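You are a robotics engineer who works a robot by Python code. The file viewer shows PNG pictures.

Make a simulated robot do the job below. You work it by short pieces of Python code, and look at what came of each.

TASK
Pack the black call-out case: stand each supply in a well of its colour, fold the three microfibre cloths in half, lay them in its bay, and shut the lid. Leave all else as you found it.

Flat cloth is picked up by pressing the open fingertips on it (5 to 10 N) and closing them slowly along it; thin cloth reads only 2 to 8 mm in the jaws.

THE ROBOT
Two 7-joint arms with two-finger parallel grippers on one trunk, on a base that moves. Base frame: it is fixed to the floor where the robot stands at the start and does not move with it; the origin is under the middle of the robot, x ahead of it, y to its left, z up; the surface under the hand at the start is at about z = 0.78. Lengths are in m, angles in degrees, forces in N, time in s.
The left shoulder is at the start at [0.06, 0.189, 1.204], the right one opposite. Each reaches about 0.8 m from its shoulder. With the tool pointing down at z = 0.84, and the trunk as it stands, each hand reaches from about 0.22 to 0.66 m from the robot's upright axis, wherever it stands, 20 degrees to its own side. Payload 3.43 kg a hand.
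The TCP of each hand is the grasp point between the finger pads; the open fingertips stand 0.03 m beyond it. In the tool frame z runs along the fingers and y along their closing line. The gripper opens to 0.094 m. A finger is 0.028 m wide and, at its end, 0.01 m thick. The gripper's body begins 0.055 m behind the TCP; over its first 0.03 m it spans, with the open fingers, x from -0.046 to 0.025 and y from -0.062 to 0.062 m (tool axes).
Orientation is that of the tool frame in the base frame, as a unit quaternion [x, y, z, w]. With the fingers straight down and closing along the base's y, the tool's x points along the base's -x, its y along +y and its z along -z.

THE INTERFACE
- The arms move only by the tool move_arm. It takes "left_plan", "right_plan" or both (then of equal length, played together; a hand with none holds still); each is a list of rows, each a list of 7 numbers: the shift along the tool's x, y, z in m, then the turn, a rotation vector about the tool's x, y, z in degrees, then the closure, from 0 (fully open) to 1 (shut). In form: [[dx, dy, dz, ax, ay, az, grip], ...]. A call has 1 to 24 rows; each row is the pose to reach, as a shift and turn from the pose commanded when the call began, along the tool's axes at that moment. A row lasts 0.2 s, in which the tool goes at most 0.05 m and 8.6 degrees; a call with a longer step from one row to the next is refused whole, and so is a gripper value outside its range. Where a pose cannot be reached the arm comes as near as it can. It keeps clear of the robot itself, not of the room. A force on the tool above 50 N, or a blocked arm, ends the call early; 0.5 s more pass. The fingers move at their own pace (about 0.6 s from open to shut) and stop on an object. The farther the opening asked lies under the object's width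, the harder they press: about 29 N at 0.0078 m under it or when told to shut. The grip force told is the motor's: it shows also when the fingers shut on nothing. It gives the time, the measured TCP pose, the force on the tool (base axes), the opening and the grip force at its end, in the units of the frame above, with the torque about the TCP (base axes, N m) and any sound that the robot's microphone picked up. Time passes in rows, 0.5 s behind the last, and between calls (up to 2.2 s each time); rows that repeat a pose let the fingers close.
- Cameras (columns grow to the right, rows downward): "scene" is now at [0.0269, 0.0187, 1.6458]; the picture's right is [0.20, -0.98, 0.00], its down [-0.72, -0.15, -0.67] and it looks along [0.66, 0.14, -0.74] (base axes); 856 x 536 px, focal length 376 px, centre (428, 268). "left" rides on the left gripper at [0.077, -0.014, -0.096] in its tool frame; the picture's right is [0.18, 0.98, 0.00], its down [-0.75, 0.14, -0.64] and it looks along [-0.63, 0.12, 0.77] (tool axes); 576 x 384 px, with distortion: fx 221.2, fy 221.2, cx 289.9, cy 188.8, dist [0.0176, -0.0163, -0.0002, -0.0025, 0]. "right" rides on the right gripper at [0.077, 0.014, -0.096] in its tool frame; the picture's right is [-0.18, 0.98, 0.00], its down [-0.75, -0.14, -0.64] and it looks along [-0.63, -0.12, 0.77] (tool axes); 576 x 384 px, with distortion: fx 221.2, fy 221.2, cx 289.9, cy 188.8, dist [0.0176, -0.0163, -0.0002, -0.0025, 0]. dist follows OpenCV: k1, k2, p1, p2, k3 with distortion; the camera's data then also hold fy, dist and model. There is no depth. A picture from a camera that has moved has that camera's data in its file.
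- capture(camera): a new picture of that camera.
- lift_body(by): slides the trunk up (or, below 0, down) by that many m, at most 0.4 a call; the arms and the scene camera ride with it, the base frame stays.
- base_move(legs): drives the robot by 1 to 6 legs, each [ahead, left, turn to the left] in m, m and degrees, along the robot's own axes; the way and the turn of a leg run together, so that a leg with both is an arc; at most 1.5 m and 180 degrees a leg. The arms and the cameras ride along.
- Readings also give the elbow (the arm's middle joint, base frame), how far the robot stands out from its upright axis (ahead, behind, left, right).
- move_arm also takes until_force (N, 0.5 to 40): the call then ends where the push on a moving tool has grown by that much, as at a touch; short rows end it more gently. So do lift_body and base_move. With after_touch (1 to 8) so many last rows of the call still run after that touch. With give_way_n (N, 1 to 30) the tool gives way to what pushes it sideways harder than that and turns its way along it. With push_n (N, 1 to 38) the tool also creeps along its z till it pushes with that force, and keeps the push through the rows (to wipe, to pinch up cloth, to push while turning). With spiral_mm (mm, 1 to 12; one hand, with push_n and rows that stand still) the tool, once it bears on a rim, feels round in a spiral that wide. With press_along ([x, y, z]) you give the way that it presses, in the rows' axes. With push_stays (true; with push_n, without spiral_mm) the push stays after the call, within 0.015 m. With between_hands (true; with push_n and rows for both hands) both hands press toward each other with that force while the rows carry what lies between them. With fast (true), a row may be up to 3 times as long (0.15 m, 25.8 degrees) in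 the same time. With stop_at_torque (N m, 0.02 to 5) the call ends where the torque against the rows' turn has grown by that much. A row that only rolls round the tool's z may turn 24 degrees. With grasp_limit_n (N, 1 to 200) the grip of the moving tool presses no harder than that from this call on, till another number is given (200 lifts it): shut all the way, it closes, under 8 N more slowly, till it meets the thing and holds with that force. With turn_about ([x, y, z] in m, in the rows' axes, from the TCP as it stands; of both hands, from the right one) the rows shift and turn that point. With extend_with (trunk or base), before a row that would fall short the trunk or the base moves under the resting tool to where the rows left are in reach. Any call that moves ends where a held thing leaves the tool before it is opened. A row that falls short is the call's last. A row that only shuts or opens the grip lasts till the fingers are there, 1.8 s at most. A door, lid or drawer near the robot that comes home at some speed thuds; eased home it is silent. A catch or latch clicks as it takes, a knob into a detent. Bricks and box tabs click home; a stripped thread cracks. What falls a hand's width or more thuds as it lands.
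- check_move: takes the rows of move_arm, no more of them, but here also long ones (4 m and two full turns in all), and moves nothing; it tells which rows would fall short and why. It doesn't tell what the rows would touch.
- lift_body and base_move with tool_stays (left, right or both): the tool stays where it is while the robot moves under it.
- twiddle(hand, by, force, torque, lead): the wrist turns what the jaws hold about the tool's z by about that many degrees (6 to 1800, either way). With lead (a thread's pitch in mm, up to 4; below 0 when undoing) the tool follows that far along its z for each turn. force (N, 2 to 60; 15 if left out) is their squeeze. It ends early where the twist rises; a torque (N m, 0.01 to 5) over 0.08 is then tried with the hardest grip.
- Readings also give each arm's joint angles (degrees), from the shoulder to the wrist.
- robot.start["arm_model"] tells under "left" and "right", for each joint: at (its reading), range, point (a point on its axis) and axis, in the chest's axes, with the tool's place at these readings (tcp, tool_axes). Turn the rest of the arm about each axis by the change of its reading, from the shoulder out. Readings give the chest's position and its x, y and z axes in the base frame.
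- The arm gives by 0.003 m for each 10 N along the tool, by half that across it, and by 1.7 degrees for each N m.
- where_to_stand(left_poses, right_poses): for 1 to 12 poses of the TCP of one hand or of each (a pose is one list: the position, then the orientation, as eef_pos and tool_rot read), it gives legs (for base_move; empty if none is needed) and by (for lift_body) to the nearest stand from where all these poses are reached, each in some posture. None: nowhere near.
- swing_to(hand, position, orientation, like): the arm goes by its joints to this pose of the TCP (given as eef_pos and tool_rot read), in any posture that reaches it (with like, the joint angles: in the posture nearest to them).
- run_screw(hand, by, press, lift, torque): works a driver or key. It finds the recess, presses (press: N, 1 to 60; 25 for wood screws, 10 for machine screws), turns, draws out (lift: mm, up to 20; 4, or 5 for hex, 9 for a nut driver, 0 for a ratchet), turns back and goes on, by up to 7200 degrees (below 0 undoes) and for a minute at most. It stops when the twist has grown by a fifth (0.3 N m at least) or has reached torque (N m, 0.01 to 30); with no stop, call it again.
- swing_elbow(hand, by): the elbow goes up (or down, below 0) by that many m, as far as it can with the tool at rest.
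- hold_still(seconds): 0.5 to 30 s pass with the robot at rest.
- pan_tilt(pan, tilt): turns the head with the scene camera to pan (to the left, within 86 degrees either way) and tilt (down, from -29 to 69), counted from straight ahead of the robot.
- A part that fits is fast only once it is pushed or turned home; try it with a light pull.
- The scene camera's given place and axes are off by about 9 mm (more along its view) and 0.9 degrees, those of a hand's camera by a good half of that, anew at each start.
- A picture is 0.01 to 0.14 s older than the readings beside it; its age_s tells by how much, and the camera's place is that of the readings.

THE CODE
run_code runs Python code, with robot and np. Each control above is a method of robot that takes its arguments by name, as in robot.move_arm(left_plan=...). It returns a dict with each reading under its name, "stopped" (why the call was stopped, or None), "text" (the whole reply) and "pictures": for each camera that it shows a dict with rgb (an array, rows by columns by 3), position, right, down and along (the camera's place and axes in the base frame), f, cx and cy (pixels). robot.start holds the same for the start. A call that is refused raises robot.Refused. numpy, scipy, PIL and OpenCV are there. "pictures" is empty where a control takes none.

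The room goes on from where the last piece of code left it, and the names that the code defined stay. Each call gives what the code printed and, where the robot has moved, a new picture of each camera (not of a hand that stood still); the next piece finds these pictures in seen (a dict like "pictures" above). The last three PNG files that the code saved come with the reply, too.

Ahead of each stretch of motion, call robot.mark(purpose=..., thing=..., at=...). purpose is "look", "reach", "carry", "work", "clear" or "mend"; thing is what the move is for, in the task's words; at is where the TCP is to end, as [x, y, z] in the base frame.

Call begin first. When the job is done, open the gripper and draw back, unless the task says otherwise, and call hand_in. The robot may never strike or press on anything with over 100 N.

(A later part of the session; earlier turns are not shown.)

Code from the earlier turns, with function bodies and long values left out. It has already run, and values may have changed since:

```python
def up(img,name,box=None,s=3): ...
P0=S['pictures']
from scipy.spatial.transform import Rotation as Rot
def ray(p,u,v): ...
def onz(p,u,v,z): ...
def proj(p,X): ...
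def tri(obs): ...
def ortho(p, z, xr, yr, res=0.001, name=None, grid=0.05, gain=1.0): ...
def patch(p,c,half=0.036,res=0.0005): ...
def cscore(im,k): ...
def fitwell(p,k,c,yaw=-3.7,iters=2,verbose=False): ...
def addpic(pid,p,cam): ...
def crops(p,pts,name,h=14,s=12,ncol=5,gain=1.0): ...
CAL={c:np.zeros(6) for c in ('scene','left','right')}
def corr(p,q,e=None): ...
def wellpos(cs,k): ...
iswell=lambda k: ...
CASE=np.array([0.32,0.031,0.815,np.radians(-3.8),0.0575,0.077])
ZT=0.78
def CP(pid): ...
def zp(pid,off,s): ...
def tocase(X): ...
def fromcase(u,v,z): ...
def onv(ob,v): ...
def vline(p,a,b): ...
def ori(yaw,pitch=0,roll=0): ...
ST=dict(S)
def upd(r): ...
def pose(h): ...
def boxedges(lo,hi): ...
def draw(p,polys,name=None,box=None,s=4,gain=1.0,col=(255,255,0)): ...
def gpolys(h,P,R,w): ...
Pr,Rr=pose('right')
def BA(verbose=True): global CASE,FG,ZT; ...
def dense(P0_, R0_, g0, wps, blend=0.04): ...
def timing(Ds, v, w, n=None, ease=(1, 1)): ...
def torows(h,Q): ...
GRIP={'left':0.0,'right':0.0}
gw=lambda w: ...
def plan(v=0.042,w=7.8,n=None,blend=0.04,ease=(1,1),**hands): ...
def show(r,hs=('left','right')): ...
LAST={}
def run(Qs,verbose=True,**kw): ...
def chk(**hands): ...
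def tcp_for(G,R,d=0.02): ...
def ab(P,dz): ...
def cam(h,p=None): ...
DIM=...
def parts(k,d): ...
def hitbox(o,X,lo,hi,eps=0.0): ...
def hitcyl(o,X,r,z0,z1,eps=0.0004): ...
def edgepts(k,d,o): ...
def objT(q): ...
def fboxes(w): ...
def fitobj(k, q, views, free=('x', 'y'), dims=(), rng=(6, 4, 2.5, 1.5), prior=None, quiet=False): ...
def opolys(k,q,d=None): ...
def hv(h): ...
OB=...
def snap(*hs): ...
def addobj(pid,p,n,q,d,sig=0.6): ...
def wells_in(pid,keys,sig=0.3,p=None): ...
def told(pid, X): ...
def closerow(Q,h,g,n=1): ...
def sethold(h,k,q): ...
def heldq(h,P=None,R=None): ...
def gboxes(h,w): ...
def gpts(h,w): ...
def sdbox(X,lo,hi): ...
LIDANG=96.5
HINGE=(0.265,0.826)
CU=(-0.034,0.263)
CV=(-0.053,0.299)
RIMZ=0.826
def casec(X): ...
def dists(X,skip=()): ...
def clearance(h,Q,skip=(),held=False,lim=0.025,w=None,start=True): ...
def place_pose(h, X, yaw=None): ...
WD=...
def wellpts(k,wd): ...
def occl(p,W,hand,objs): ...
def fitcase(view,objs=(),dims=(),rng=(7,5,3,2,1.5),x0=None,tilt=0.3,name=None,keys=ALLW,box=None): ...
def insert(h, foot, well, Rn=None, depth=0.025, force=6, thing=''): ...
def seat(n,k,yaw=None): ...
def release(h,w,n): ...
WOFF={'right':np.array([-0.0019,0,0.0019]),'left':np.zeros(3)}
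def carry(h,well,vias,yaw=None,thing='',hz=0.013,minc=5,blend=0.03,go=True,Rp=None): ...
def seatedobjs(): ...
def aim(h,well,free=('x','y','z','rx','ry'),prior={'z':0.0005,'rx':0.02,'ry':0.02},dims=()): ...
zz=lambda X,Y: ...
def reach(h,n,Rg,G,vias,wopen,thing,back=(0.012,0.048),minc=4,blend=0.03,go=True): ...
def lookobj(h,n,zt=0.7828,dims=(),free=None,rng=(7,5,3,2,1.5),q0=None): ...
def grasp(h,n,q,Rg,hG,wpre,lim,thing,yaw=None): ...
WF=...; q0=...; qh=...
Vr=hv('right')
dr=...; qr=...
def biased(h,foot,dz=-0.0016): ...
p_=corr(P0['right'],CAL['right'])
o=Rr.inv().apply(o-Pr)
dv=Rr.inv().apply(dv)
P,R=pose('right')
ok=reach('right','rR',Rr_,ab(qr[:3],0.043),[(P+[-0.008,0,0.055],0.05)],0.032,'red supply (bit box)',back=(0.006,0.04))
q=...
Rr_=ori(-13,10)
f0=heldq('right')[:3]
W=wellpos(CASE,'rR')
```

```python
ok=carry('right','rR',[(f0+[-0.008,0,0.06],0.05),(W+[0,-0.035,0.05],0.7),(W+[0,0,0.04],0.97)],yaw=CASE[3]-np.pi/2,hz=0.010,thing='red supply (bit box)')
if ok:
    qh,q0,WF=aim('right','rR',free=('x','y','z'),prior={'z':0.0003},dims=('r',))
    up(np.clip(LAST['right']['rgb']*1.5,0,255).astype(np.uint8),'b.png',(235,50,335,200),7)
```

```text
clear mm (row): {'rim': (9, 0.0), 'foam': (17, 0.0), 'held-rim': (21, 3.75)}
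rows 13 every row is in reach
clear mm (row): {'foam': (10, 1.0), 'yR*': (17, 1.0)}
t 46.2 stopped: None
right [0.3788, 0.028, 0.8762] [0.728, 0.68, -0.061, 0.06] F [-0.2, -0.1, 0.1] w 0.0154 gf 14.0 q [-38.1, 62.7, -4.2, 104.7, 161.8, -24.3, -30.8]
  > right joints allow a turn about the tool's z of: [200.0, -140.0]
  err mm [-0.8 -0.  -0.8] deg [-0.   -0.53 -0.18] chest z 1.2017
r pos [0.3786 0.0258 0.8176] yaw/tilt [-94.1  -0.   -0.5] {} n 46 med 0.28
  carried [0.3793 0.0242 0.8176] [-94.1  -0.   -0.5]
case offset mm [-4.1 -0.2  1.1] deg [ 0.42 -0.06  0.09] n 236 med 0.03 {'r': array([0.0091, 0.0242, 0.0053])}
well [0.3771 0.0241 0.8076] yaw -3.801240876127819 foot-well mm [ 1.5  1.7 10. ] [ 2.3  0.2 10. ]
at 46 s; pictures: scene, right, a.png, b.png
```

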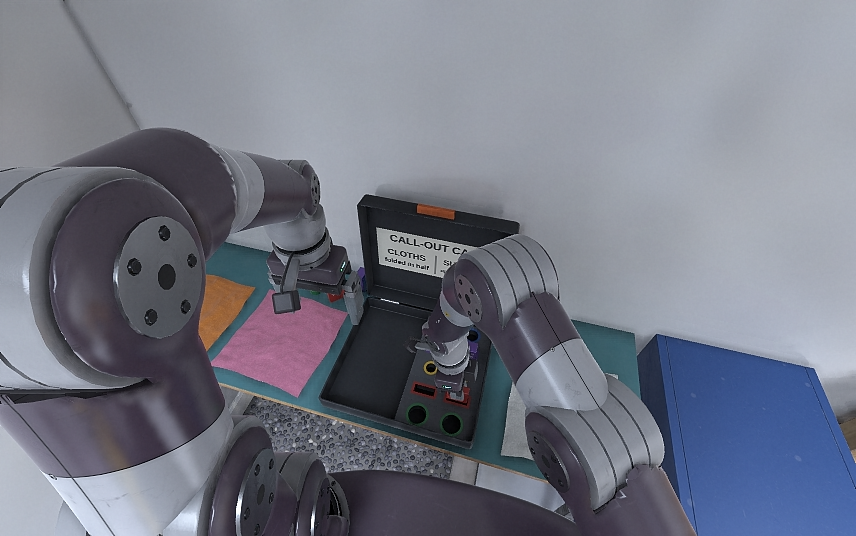

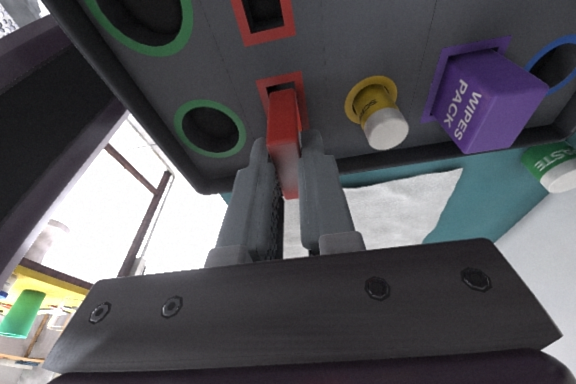

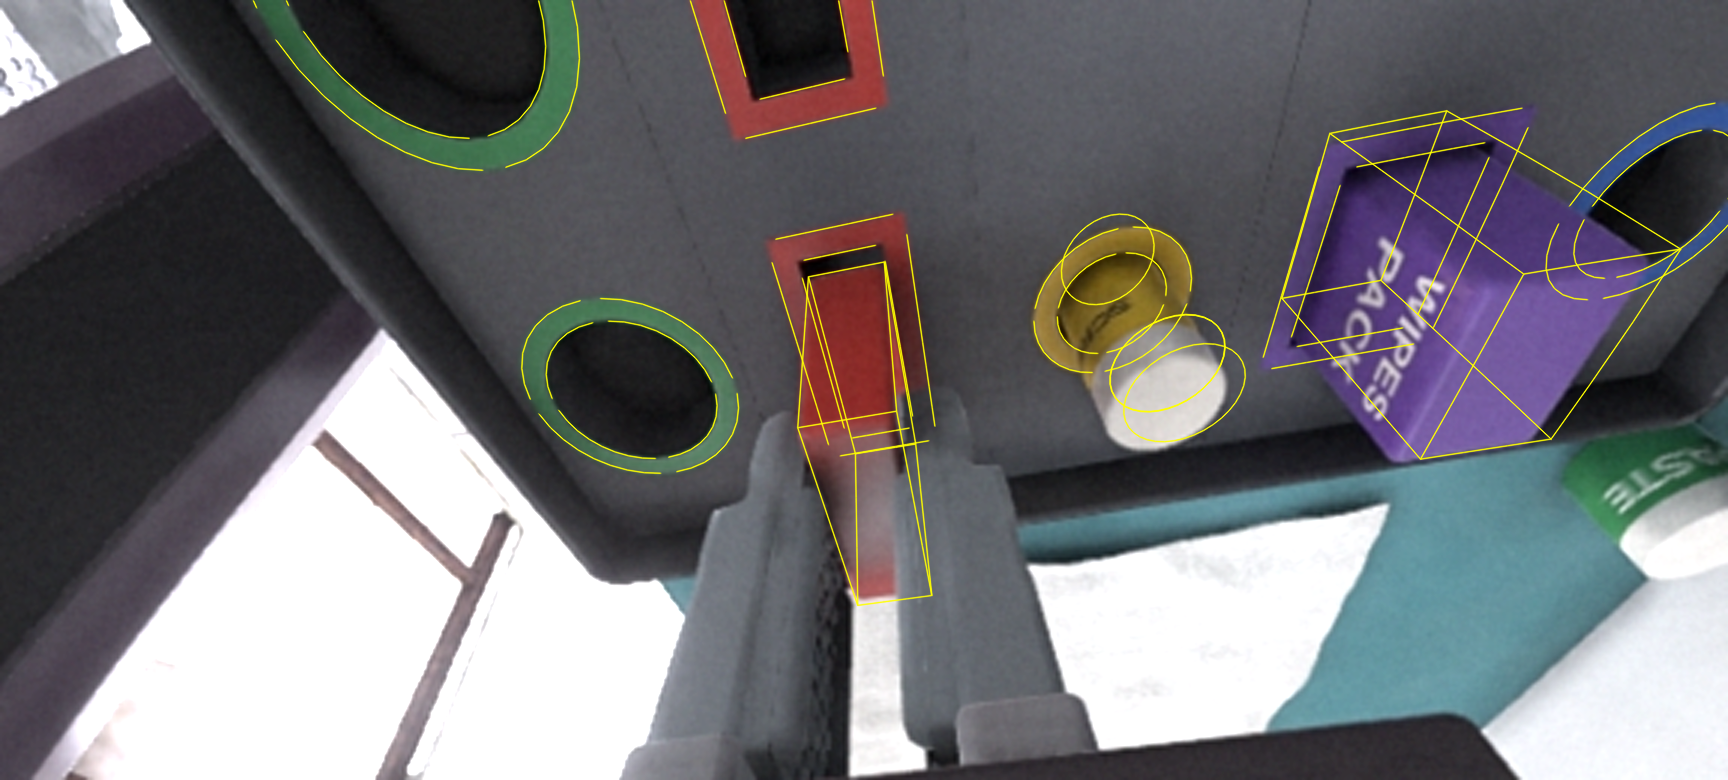

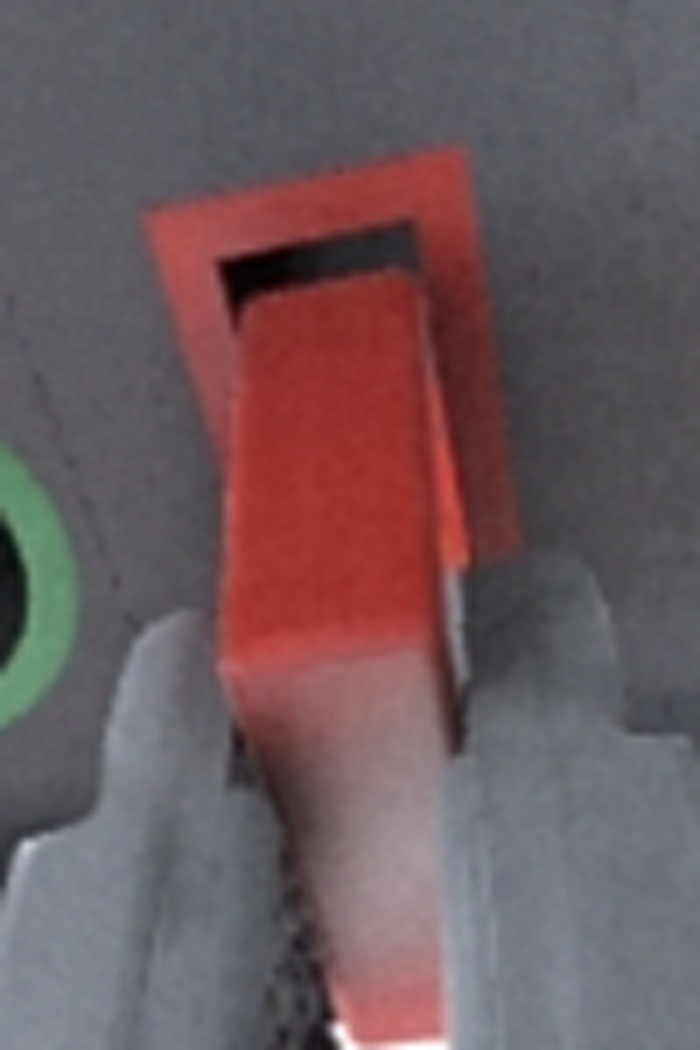

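```python
WD['r']=[0.009,0.024,0.0053];V=hv('right');Rc=Rot.from_euler('z',WF['yaw'])
zz=lambda X,Y:(235+(X+.5)/7-.5,50+(Y+.5)/7-.5)
zf=0.8166
for nm,pt,z in [('well c1',(218,260),WF['rR'][2]),('well c2',(414,220),WF['rR'][2]),('foot c1',(243,297),zf),('foot c2',(417,264),zf),('mid',(330,280),zf)]:
    print(nm,np.round(Rc.inv().apply(onz(V[0],*zz(*pt),z)-WF['rR'])*1000,1))
mid=onz(V[0],*zz(330,280),zf);foot=mid-Rc.apply([0,0.0228,0]);print((foot-WF['rR'])*1000,(biased('right',qh[:3],-0.001)-WF['rR'])*1000)
```

```text
well c1 [-8.9 24.   0. ]
well c2 [ 9.1 23.9  0. ]
foot c1 [-6.2 24.5  9. ]
foot c2 [ 9.  24.2  9. ]
mid [ 1.5 24.4  9. ]
[1.5659 1.4966 8.9574] [1.3595 1.1002 8.9597]
at 46 s; pictures: none, as the robot has not moved
```

```python
d=insert('right',WF['rR']+np.array([0.0015,0.0013,0.009]),WF['rR'],Rn=Rot.from_euler('xyz',[0,0.4,0.3],degrees=True),force=5,depth=0.024,thing='red supply (bit box)')
snap('right');up(np.clip(LAST['right']['rgb']*1.5,0,255).astype(np.uint8),'b.png',(235,50,335,200),7)
```

```text
t 47.4 stopped: stopped in row 3 (right hand): the force on the tool changed by as much as was asked; the commanded pose now lies on the row's line, as far along as the tool got
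right [0.3787, 0.026, 0.8687] [0.725, 0.684, -0.066, 0.057] F [-0.1, -0.2, 0.1] w 0.0151 gf 13.7 q [-37.9, 63.8, -3.9, 103.8, 162.0, -24.2, -31.9]
  > right joints allow a turn about the tool's z of: [200.0, -140.0]
  > stopped in row 3 (right hand): the force on the tool changed by as much as was asked; the commanded pose now lies on the row's line, as far along as the tool got
  err mm [ 1.  -0.7 25.5] deg [-0.13  0.3   0.21] chest z 1.2016
depth in well mm -1.5
at 47 s; pictures: scene, right, b.png
```

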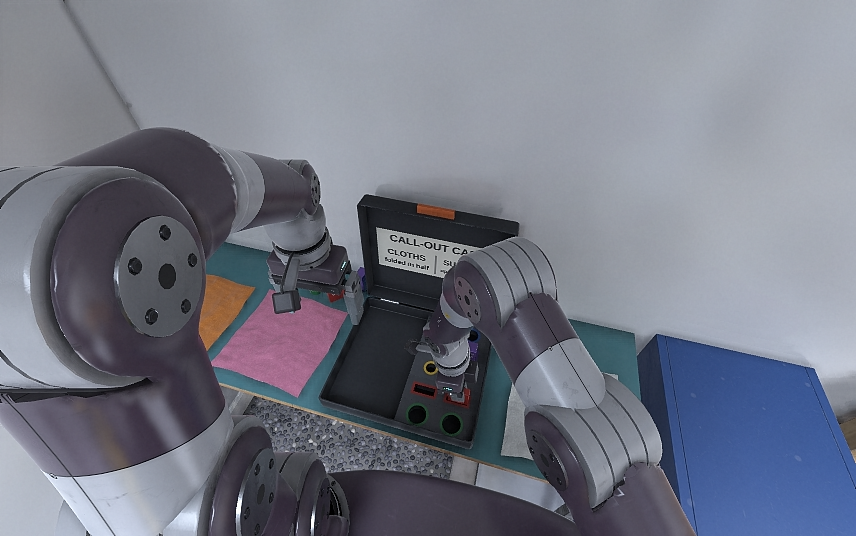

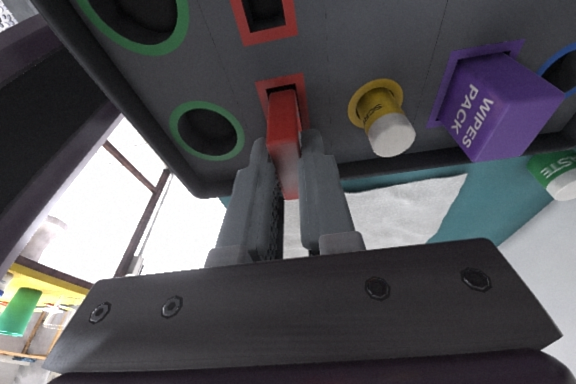

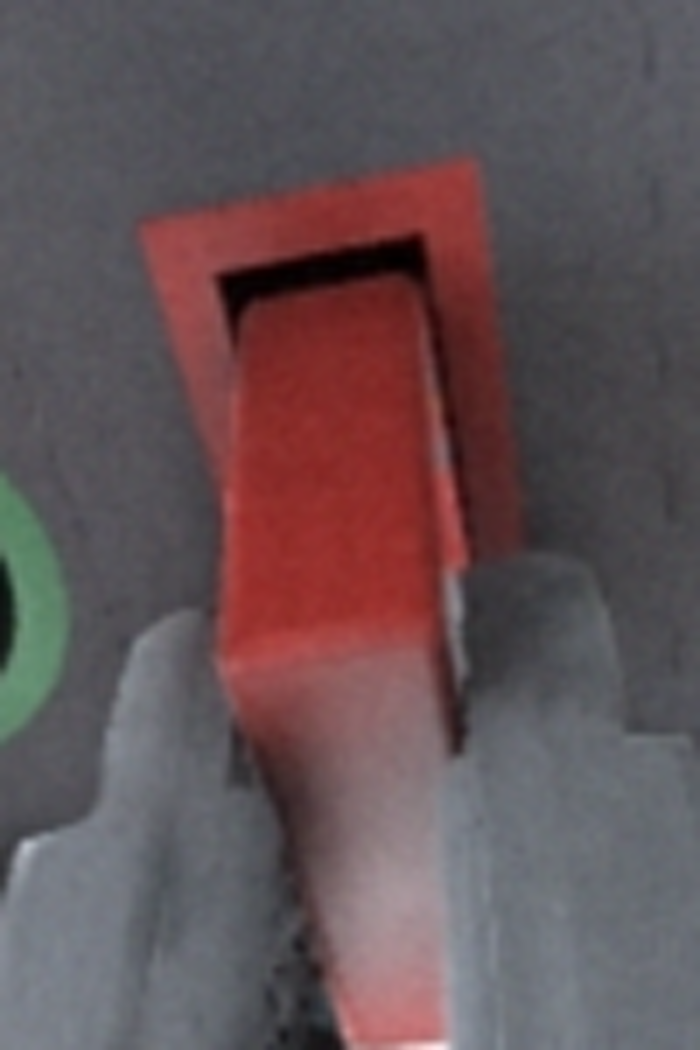

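```python
V=hv('right');WF=fitcase(V,[('r',heldq('right'))]+seatedobjs(),x0=WF['x']);Rc=Rot.from_euler('z',WF['yaw'])
for dz in(0,0.0015):
  for nm,pt,z in [('well c1',(218,274),0),('well c2',(425,235),0),('foot c1',(241,300),dz),('foot c2',(419,267),dz),('mid',(330,283),dz),('right edge',(441,430),dz)]:
    print(nm,np.round(Rc.inv().apply(onz(V[0],*zz(*pt),WF['rR'][2]+z)-WF['rR'])*1000,1))
print(heldq('right'),WF['rR'],np.degrees(WF['yaw']))
```

```text
case offset mm [-4.2 -0.4  1. ] deg [ 0.54 -0.05  0.08] n 226 med 0.24 {}
well c1 [-8.8 24.   0. ]
well c2 [ 9.3 23.9  0. ]
foot c1 [-7.4 21.4  0. ]
foot c2 [ 8.4 21.3  0. ]
mid [ 0.6 21.4  0. ]
right edge [7.9 5.7 0. ]
well c1 [-8.8 24.   0. ]
well c2 [ 9.3 23.9  0. ]
foot c1 [-7.2 22.1  1.5]
foot c2 [ 8.5 22.   1.5]
mid [ 0.7 22.1  1.5]
right edge [8.  6.6 1.5]
[ 0.3786  0.0221  0.8101 -1.6328 -0.0024  0.0029] [0.3769 0.0239 0.8075] -3.8113854107802854
at 47 s; pictures: none, as the robot has not moved
```

```python
P,R=pose('right');sh=Rc.apply([-0.0003,0.0015,0])
Q=np.array([np.r_[P+sh+[0,0,z],R.as_quat(),1.0] for z in (0.001,-0.004,-0.011,-0.018,-0.024)])
robot.mark(purpose='mend',thing='red supply (bit box)',at=list(map(float,P+sh+[0,0,-0.02])))
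r=run({'right':Q},until_force=5);print('down',(P[2]-pose('right')[0][2])*1000)
snap('right');up(np.clip(LAST['right']['rgb']*1.5,0,255).astype(np.uint8),'b.png',(235,50,335,200),7)
```

```text
t 49.3 stopped: stopped in row 5 (right hand): the force on the tool changed by as much as was asked; the commanded pose now lies on the row's line, as far along as the tool got
right [0.3786, 0.0283, 0.8494] [0.725, 0.684, -0.066, 0.057] F [0.2, -0.2, 0.0] w 0.0151 gf 12.9 q [-38.1, 66.7, -3.2, 101.3, 161.3, -23.0, -30.8]
  > right joints allow a turn about the tool's z of: [200.0, -140.0]
  > stopped in row 5 (right hand): the force on the tool changed by as much as was asked; the commanded pose now lies on the row's line, as far along as the tool got
  err mm [0.1 0.8 4.7] deg [0. 0. 0.] chest z 1.2014
down 19.299999999999983
at 49 s; pictures: scene, right, b.png
```

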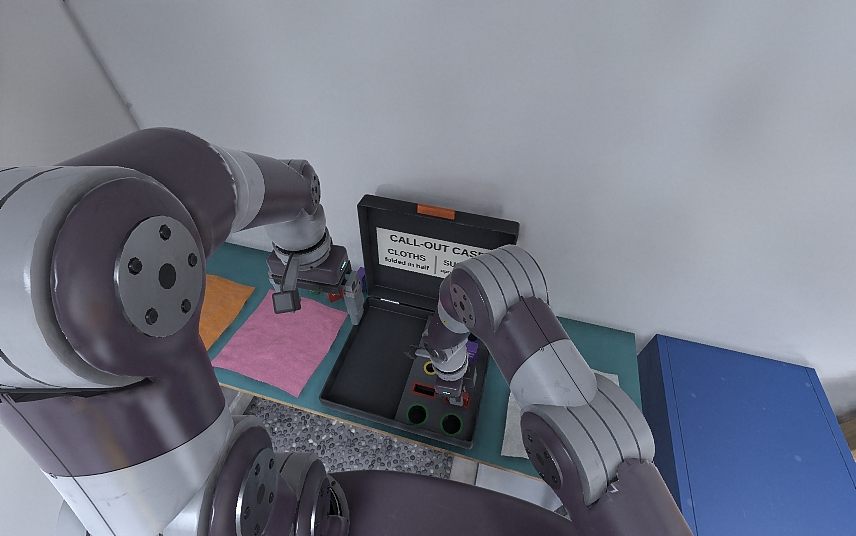

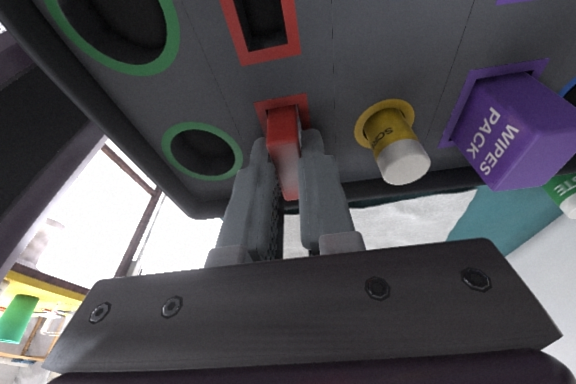

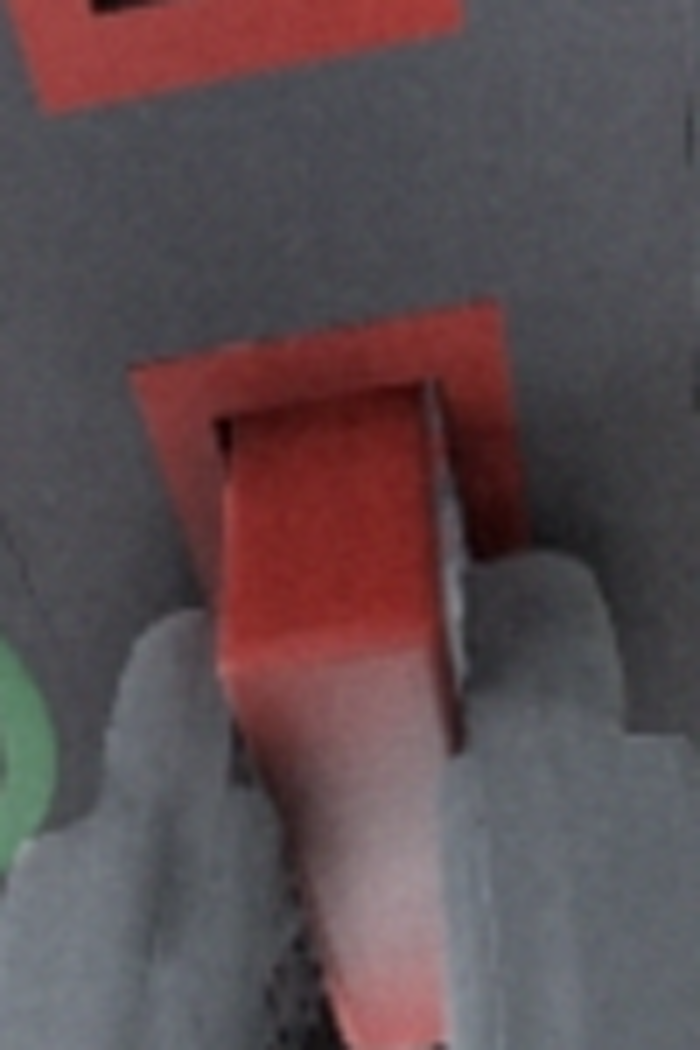

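```python
seat('rR*','rR')
release('right',0.028,'red supply (bit box)')
P,R=pose('right');G=told('right1',ab(OB['gR'][:3],0.036))
for yaw,pit in((-4,15),(10,15),(25,15),(-15,20)):
    print('---',yaw,pit)
    reach('right','gR',ori(yaw,pit),G,[(P+[0,0,0.06],0.03),([0.50,-0.09,0.925],0.7)],0.054,'',go=False)
```

```text
open 0.0283 [0.3, -0.3, 0.1]
--- -4 15
clear mm (row): {'lid': (8, 13.75), 'foam': (11, 0.0), 'yR*': (18, 0.25), 'rR*': (3, 0.0)}
rows 15 right hand would fall short: row 8, 9 (row 8: joint 5 at its end (1 is at the shoulder); short by 0.036 m and 4.0 degrees; another posture of the arm reaches the last pose; with extend_with the robot looks for a place from which the rows are in reach)
descent: clear mm (row): {'lid': (9, 1.0), 'table': (23, 1.0), 'gR': (7, 1.0)}
--- 10 15
clear mm (row): {'lid': (7, 17.0), 'foam': (11, 0.0), 'yR*': (18, 0.25), 'rR*': (3, 1.0)}
rows 17 right hand would fall short: row 8, 9, 10 (row 8: joint 5 at its end (1 is at the shoulder); short by 0.033 m and 10.0 degrees; another posture of the arm reaches the last pose; with extend_with the robot looks for a place from which the rows are in reach)
descent: clear mm (row): {'lid': (4, 1.0), 'rim': (25, 1.0), 'table': (23, 1.0), 'gR': (8, 1.0)}
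--- 25 15
clear mm (row): {'lid': (9, 19.0), 'foam': (11, 0.0), 'yR*': (18, 0.25), 'rR*': (3, 1.0)}
rows 19 right hand would fall short: row 8, 9, 10, 11 (row 8: joint 5 at its end (1 is at the shoulder); short by 0.02 m and 7.0 degrees; another posture of the arm reaches the last pose; with extend_with the robot looks for a place from which the rows are in reach)
descent: clear mm (row): {'lid': (3, 1.0), 'table': (23, 1.0), 'gR': (8, 1.0)}
--- -15 20
clear mm (row): {'lid': (2, 13.5), 'foam': (11, 0.0), 'yR*': (18, 0.25), 'rR*': (3, 0.0)}
rows 14 every row is in reach
descent: clear mm (row): {'lid': (1, 1.0), 'table': (22, 1.0), 'gR': (7, 0.75)}
at 50 s; pictures: scene, right
```

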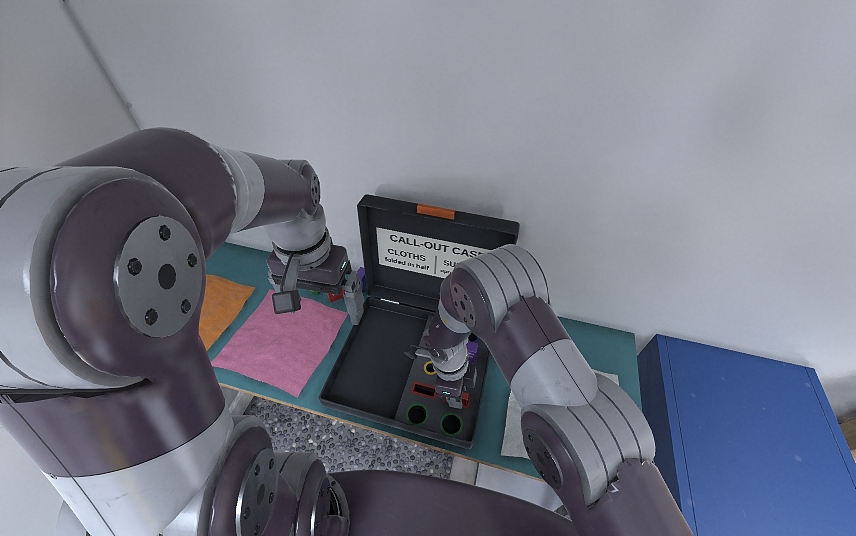

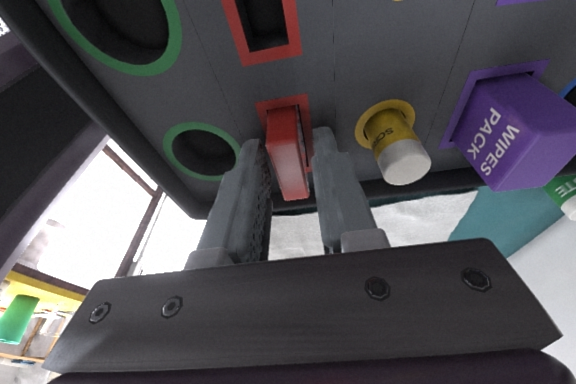

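```python
P,R=pose('right');Rg=ori(-4,17);G=told('right1',ab(OB['gR'][:3],0.0365));Pg=tcp_for(G,Rg);pre=Pg+[-0.014,-0.003,0.04];g1=gw(0.054)
wps=[(P+[0,0,0.055],R,GRIP['right']),(np.array([0.47,-0.085,0.925]),ori(-42,19),gw(0.045)),(pre+[-0.04,-0.008,0.035],ori(-16,19),g1),(pre,Rg,g1)]
Q=plan(right=wps,blend=0.03);c=clearance('right',Q['right']);t=chk(right=[(q[:3],Rot.from_quat(q[3:7])) for q in Q['right']]+[(Pg,Rg)]);print(len(Q['right']),t)
if 'every row' in t and c['lid'][0]>=8:
    robot.mark(purpose='reach',thing='green supply (paste jar)',at=list(map(float,Pg)));run(Q);q=lookobj('right','gR')
```

```text
clear mm (row): {'lid': (13, 15.0), 'foam': (11, 0.0), 'yR*': (18, 0.0), 'rR*': (3, 0.0)}
15 right hand would fall short: row 16 (row 16: joint 5 at its end (1 is at the shoulder); short by 0.032 m and 0.0 degrees; another posture of the arm reaches the last pose; with extend_with the robot looks for a place from which the rows are in reach)
at 50 s; pictures: scene
```

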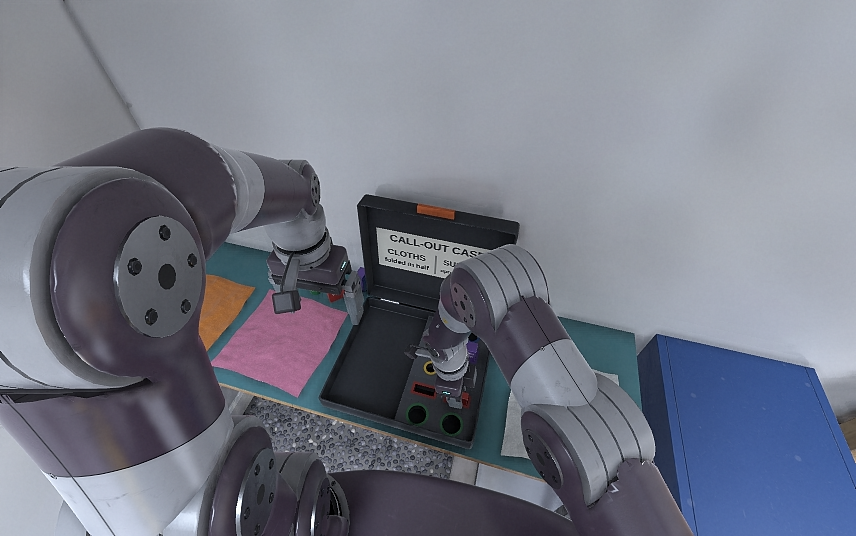

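```python
P,R=pose('right');Rg=ori(-4,25);G=told('right1',ab(OB['gR'][:3],0.038));Pg=tcp_for(G,Rg);pre=Pg+[-0.016,-0.003,0.036];g1=gw(0.054)
wps=[(P+[0,0,0.055],R,GRIP['right']),(np.array([0.47,-0.085,0.92]),ori(-38,20),gw(0.045)),(pre+[-0.035,-0.008,0.03],ori(-10,24),g1),(pre,Rg,g1)]
Q=plan(right=wps,blend=0.03);c=clearance('right',Q['right']);t=chk(right=[(q[:3],Rot.from_quat(q[3:7])) for q in Q['right']]+[(Pg,Rg)]);print(len(Q['right']),t)
clearance('right',[np.r_[pre,Rg.as_quat(),g1],np.r_[Pg,Rg.as_quat(),g1]],start=False)
if 'every row' in t and c['lid'][0]>=8:
    robot.mark(purpose='reach',thing='green supply (paste jar)',at=list(map(float,Pg)));run(Q);q=lookobj('right','gR')
```

```text
clear mm (row): {'lid': (13, 15.0), 'foam': (11, 0.0), 'gR': (24, 15.0), 'yR*': (18, 0.0), 'rR*': (3, 0.0)}
15 every row is in reach
clear mm (row): {'lid': (9, 1.0), 'table': (23, 1.0), 'gR': (6, 0.75)}
t 53.4 stopped: None
right [0.5961, -0.1082, 0.8746] [0.037, 0.975, -0.009, 0.217] F [-0.7, 0.0, 0.1] w 0.0542 gf 0.0 q [-11.0, 71.9, -8.3, 90.9, 99.4, -6.6, -85.5]
  > right joints allow a turn about the tool's z of: [320.0, -90.0]
  err mm [-0.5 -1.9  0.6] deg [-0.09 -0.09 -0.37] chest z 1.2017
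g pos [ 0.6195 -0.1047  0.7828] yaw/tilt [0. 0. 0.] {} n 112 med 0.23
g pos [ 0.6198 -0.1047  0.7828] yaw/tilt [0. 0. 0.] {'r': 0.0192, 'h': 0.0294, 'rc': 0.0192, 'H': 0.039} n 115 med 0.19
at 53 s; pictures: scene, right, a.png
```

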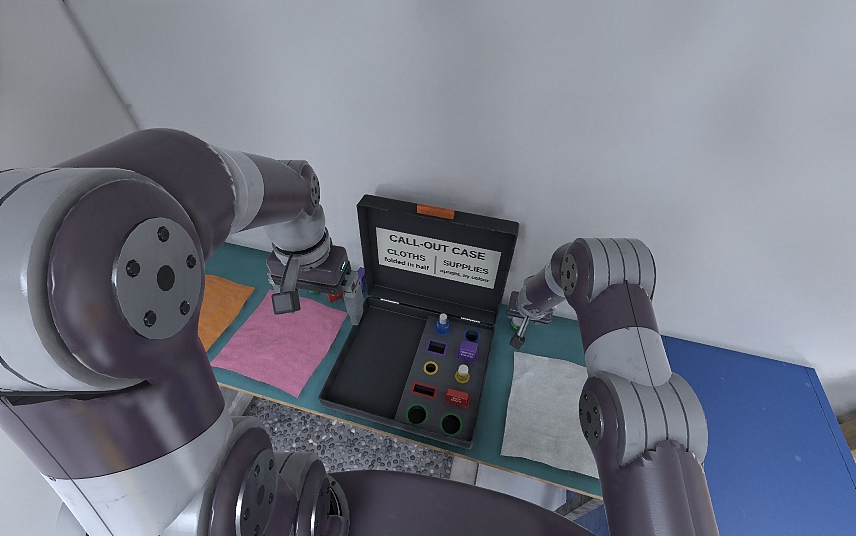

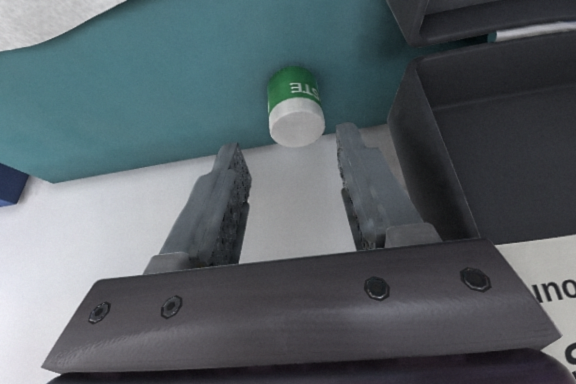

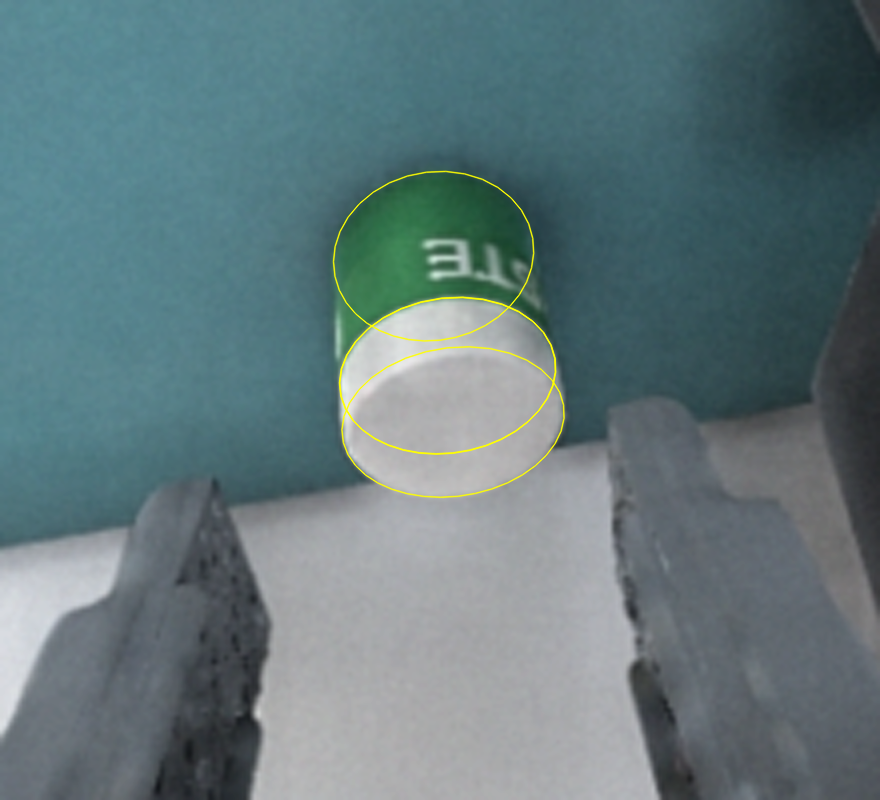

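```python
def lidpolys(ang=None):
    a=np.radians(ang or LIDANG);L=[]
    for p1,p2 in boxedges((0,CV[0],0),(0.299,CV[1],0.047)):
        X=np.linspace(p1,p2,12);u=HINGE[0]-X[:,0]*np.cos(a)*(-1)*(-1)+X[:,2]*np.sin(a);z=HINGE[1]+X[:,0]*np.sin(a)+X[:,2]*np.cos(a)
        L.append(np.array([fromcase(uu,vv,zz_) for uu,vv,zz_ in zip(u,X[:,1],z)]))
    for p1,p2 in boxedges((CU[0],CV[0],ZT),(CU[1],CV[1],RIMZ)): L.append(np.array([fromcase(*x) for x in np.linspace(p1,p2,12)]))
    return L
draw(cam('right'),[l for l in lidpolys()],'a.png',(300,0,576,260),4,1.6)
snap('scene');draw(cam('scene'),lidpolys(),'b.png',(300,180,580,460),4,1.4)
```

```text
at 53 s; pictures: a.png, b.png
```

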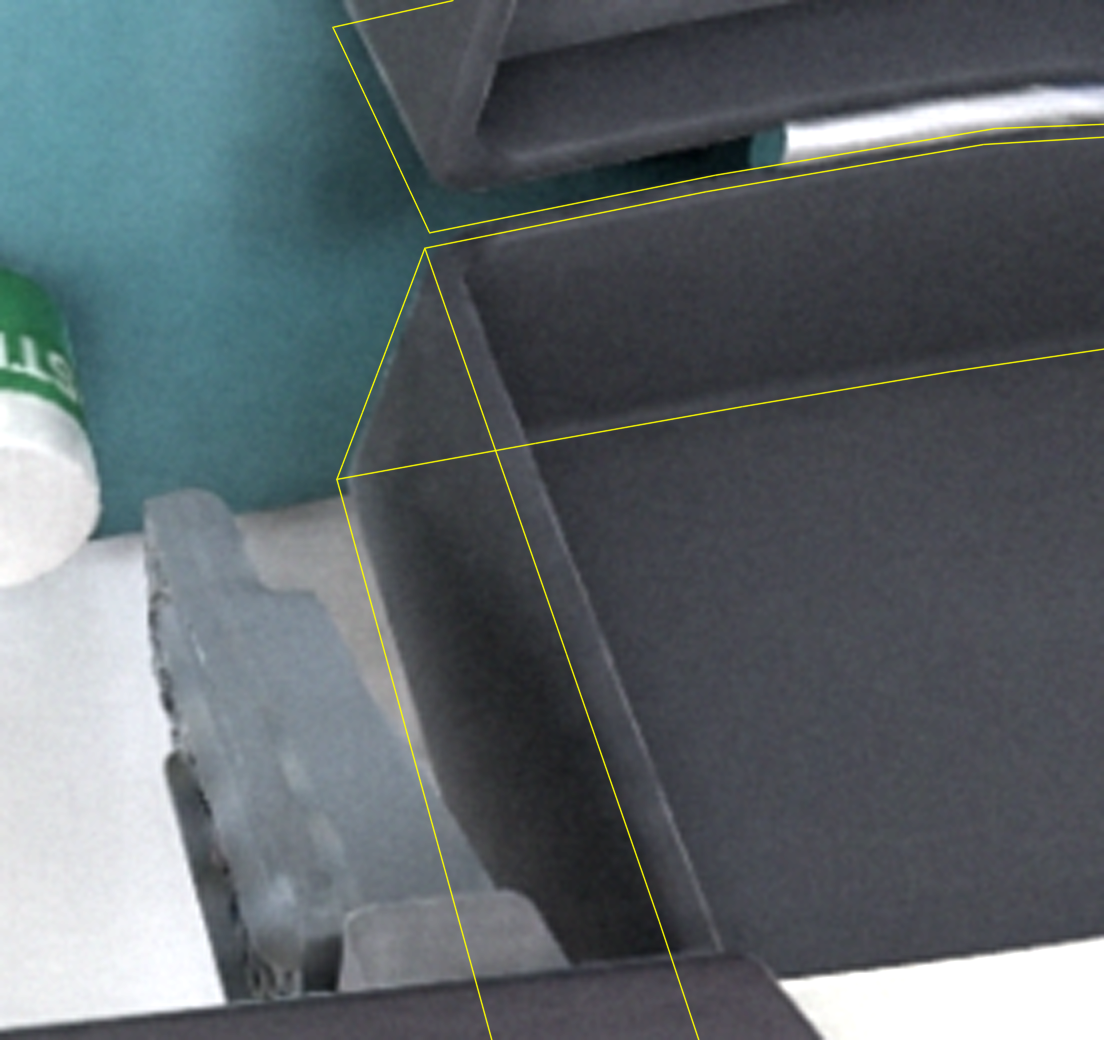

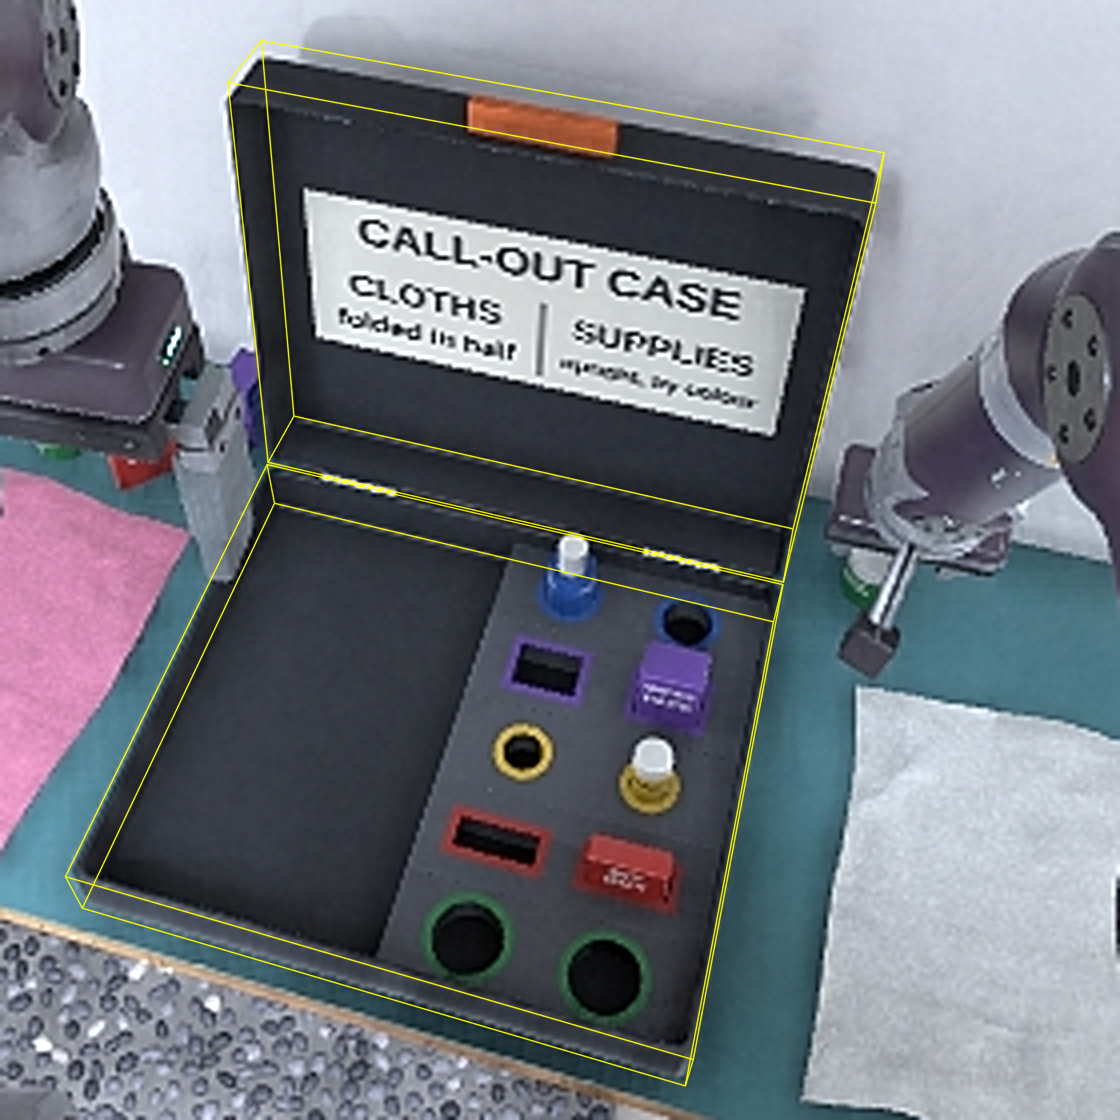

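```python
DIM['g']=dict(r=0.019,h=0.0294,rc=0.019,H=0.0393)
r=grasp('right','gR',q,Rg,0.038,0.050,18,'green supply (paste jar)')
if not r['stopped'] and 0.034<ST['right_grip_width']<0.042:
    f0=heldq('right')[:3];W=wellpos(CASE,'gR');WOFF['right']=np.array([-0.002,0,0.0015])
    ok=carry('right','gR',[(f0+[-0.035,-0.006,0.055],0.05),([0.46,-0.09,0.86],0.5),(W+[0.005,-0.02,0.052],0.95)],thing='green supply (paste jar)',hz=0.011,minc=3)
    if ok: qh,q0,WF=aim('right','gR')
```

```text
t 55.2 stopped: None
right [0.611, -0.1032, 0.8389] [0.032, 0.976, -0.009, 0.216] F [-0.5, -0.2, 0.1] w 0.0367 gf 16.6 q [-11.2, 80.5, -10.9, 83.2, 113.6, -7.0, -100.2]
  > right joints allow a turn about the tool's z of: [320.0, -70.0]
  err mm [-0.1  0.9 -0. ] deg [-0.21  0.05  0.2 ] chest z 1.2016
g pos [ 0.6191 -0.1034  0.7828] yaw/tilt [0. 0. 0.] {} n 85 med 0.24
in tool [0.0004 0.0004 0.0198]
clear mm (row): {'lid': (8, 0.0), 'rim': (25, 11.0), 'table': (24, 0.0), 'held-rim': (8, 11.0), 'held-rR*': (22, 8.5)}
rows 11 every row is in reach
clear mm (row): {'rim': (8, 1.0), 'foam': (6, 1.0)}
t 57.8 stopped: None
right [0.3136, 0.0282, 0.8748] [0.031, 0.976, -0.008, 0.216] F [-0.7, -0.3, -0.6] w 0.0367 gf 16.9 q [-53.2, 30.3, 50.0, 99.6, 57.3, -25.0, -0.5]
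  > right joints allow a turn about the tool's z of: [220.0, -180.0]
  err mm [-0.1 -0.2 -0.4] deg [ 0.09 -0.    0.14] chest z 1.2016
g pos [0.3211 0.0274 0.8197] yaw/tilt [ 0.1 -0.9 -0.2] {} n 82 med 0.23
  carried [0.3217 0.0281 0.8187] [ 0.1  0.1 -0. ]
case offset mm [-1.1  0.7  2.1] deg [ 0.    0.2  -0.02] n 154 med 0.23 {}
well [0.3226 0.0288 0.8086] yaw -3.90982662965093 foot-well mm [-1.5 -1.4 11.1] [-0.9 -0.8 10.1]
at 58 s; pictures: scene, right, b.png, a.png
```

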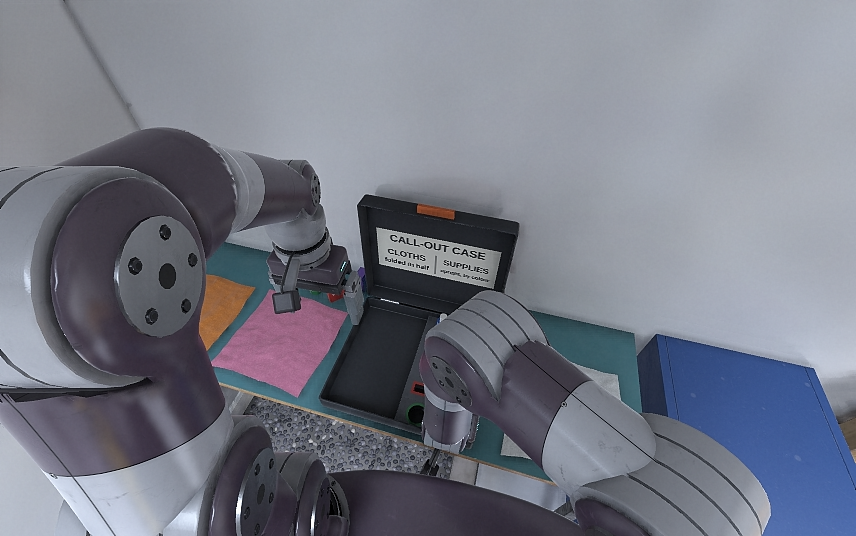

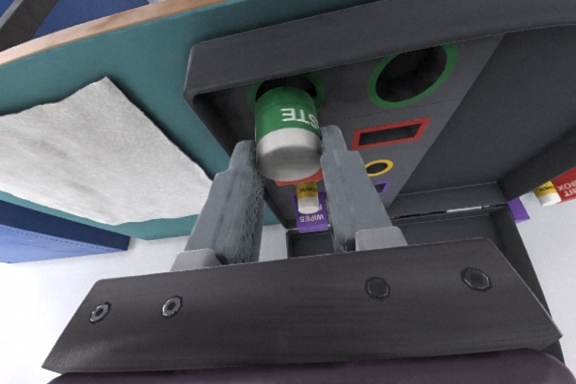

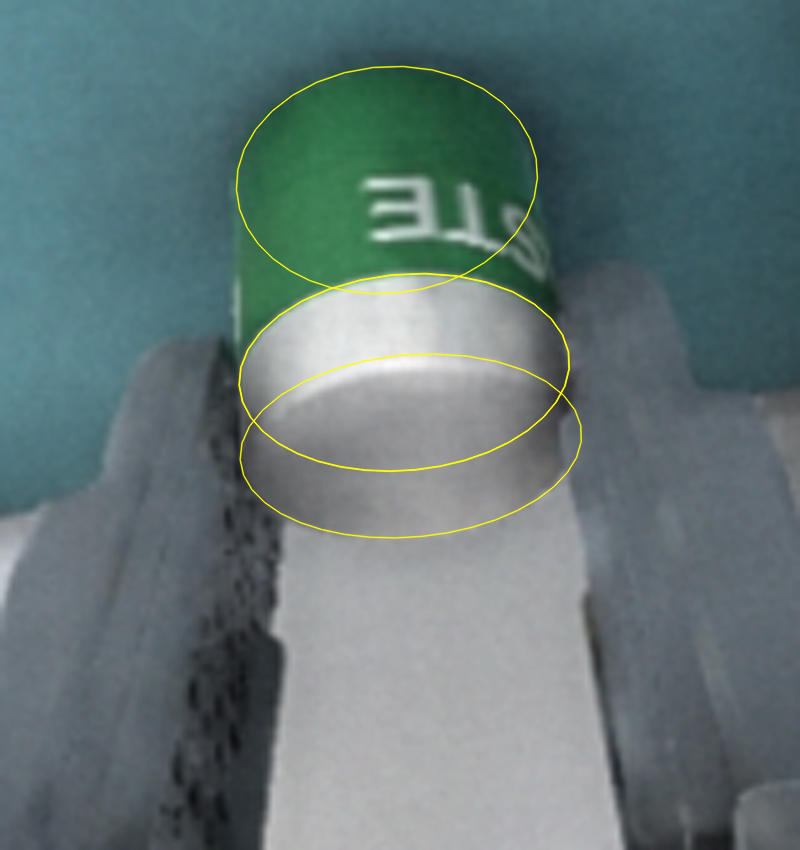

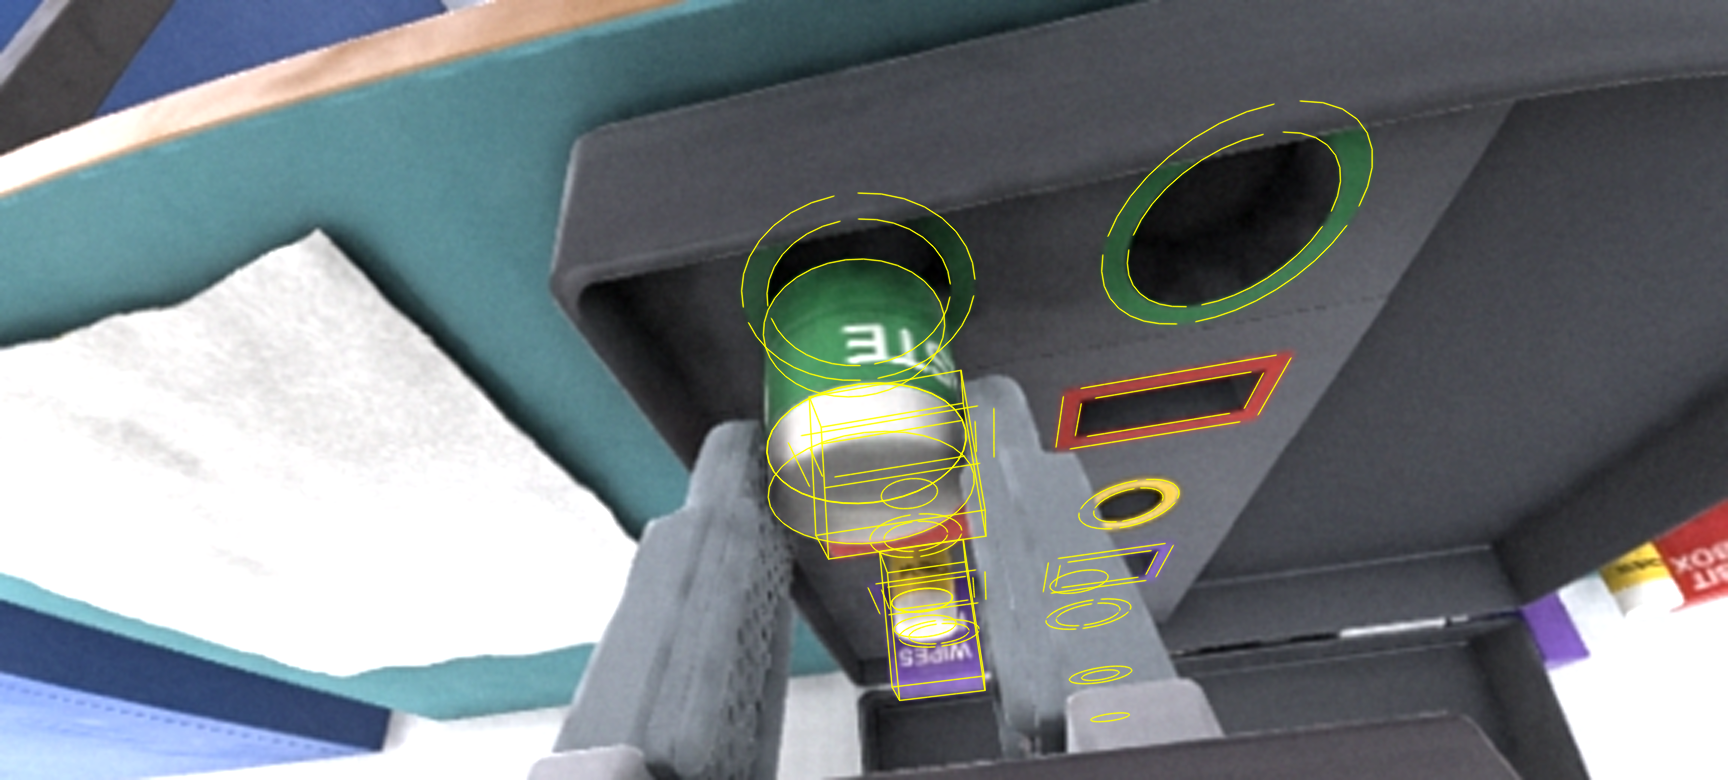

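```python
d=insert('right',biased('right',(qh[:3]+q0[:3])/2,-0.0014),WF['gR'],force=5,depth=0.023,thing='green supply (paste jar)')
```

```text
t 59.9 stopped: stopped in row 5 (right hand): the force on the tool changed by as much as was asked; the commanded pose now lies on the row's line, as far along as the tool got
right [0.3135, 0.0301, 0.8466] [0.031, 0.976, -0.008, 0.216] F [-0.7, 0.0, -0.5] w 0.0367 gf 16.6 q [-53.4, 35.0, 52.4, 94.1, 54.7, -25.9, 2.6]
  > right joints allow a turn about the tool's z of: [210.0, -190.0]
  > stopped in row 5 (right hand): the force on the tool changed by as much as was asked; the commanded pose now lies on the row's line, as far along as the tool got
  err mm [0.1 0.5 4. ] deg [ 0. -0.  0.] chest z 1.2015
depth in well mm 19.0
at 60 s; pictures: scene, right
```

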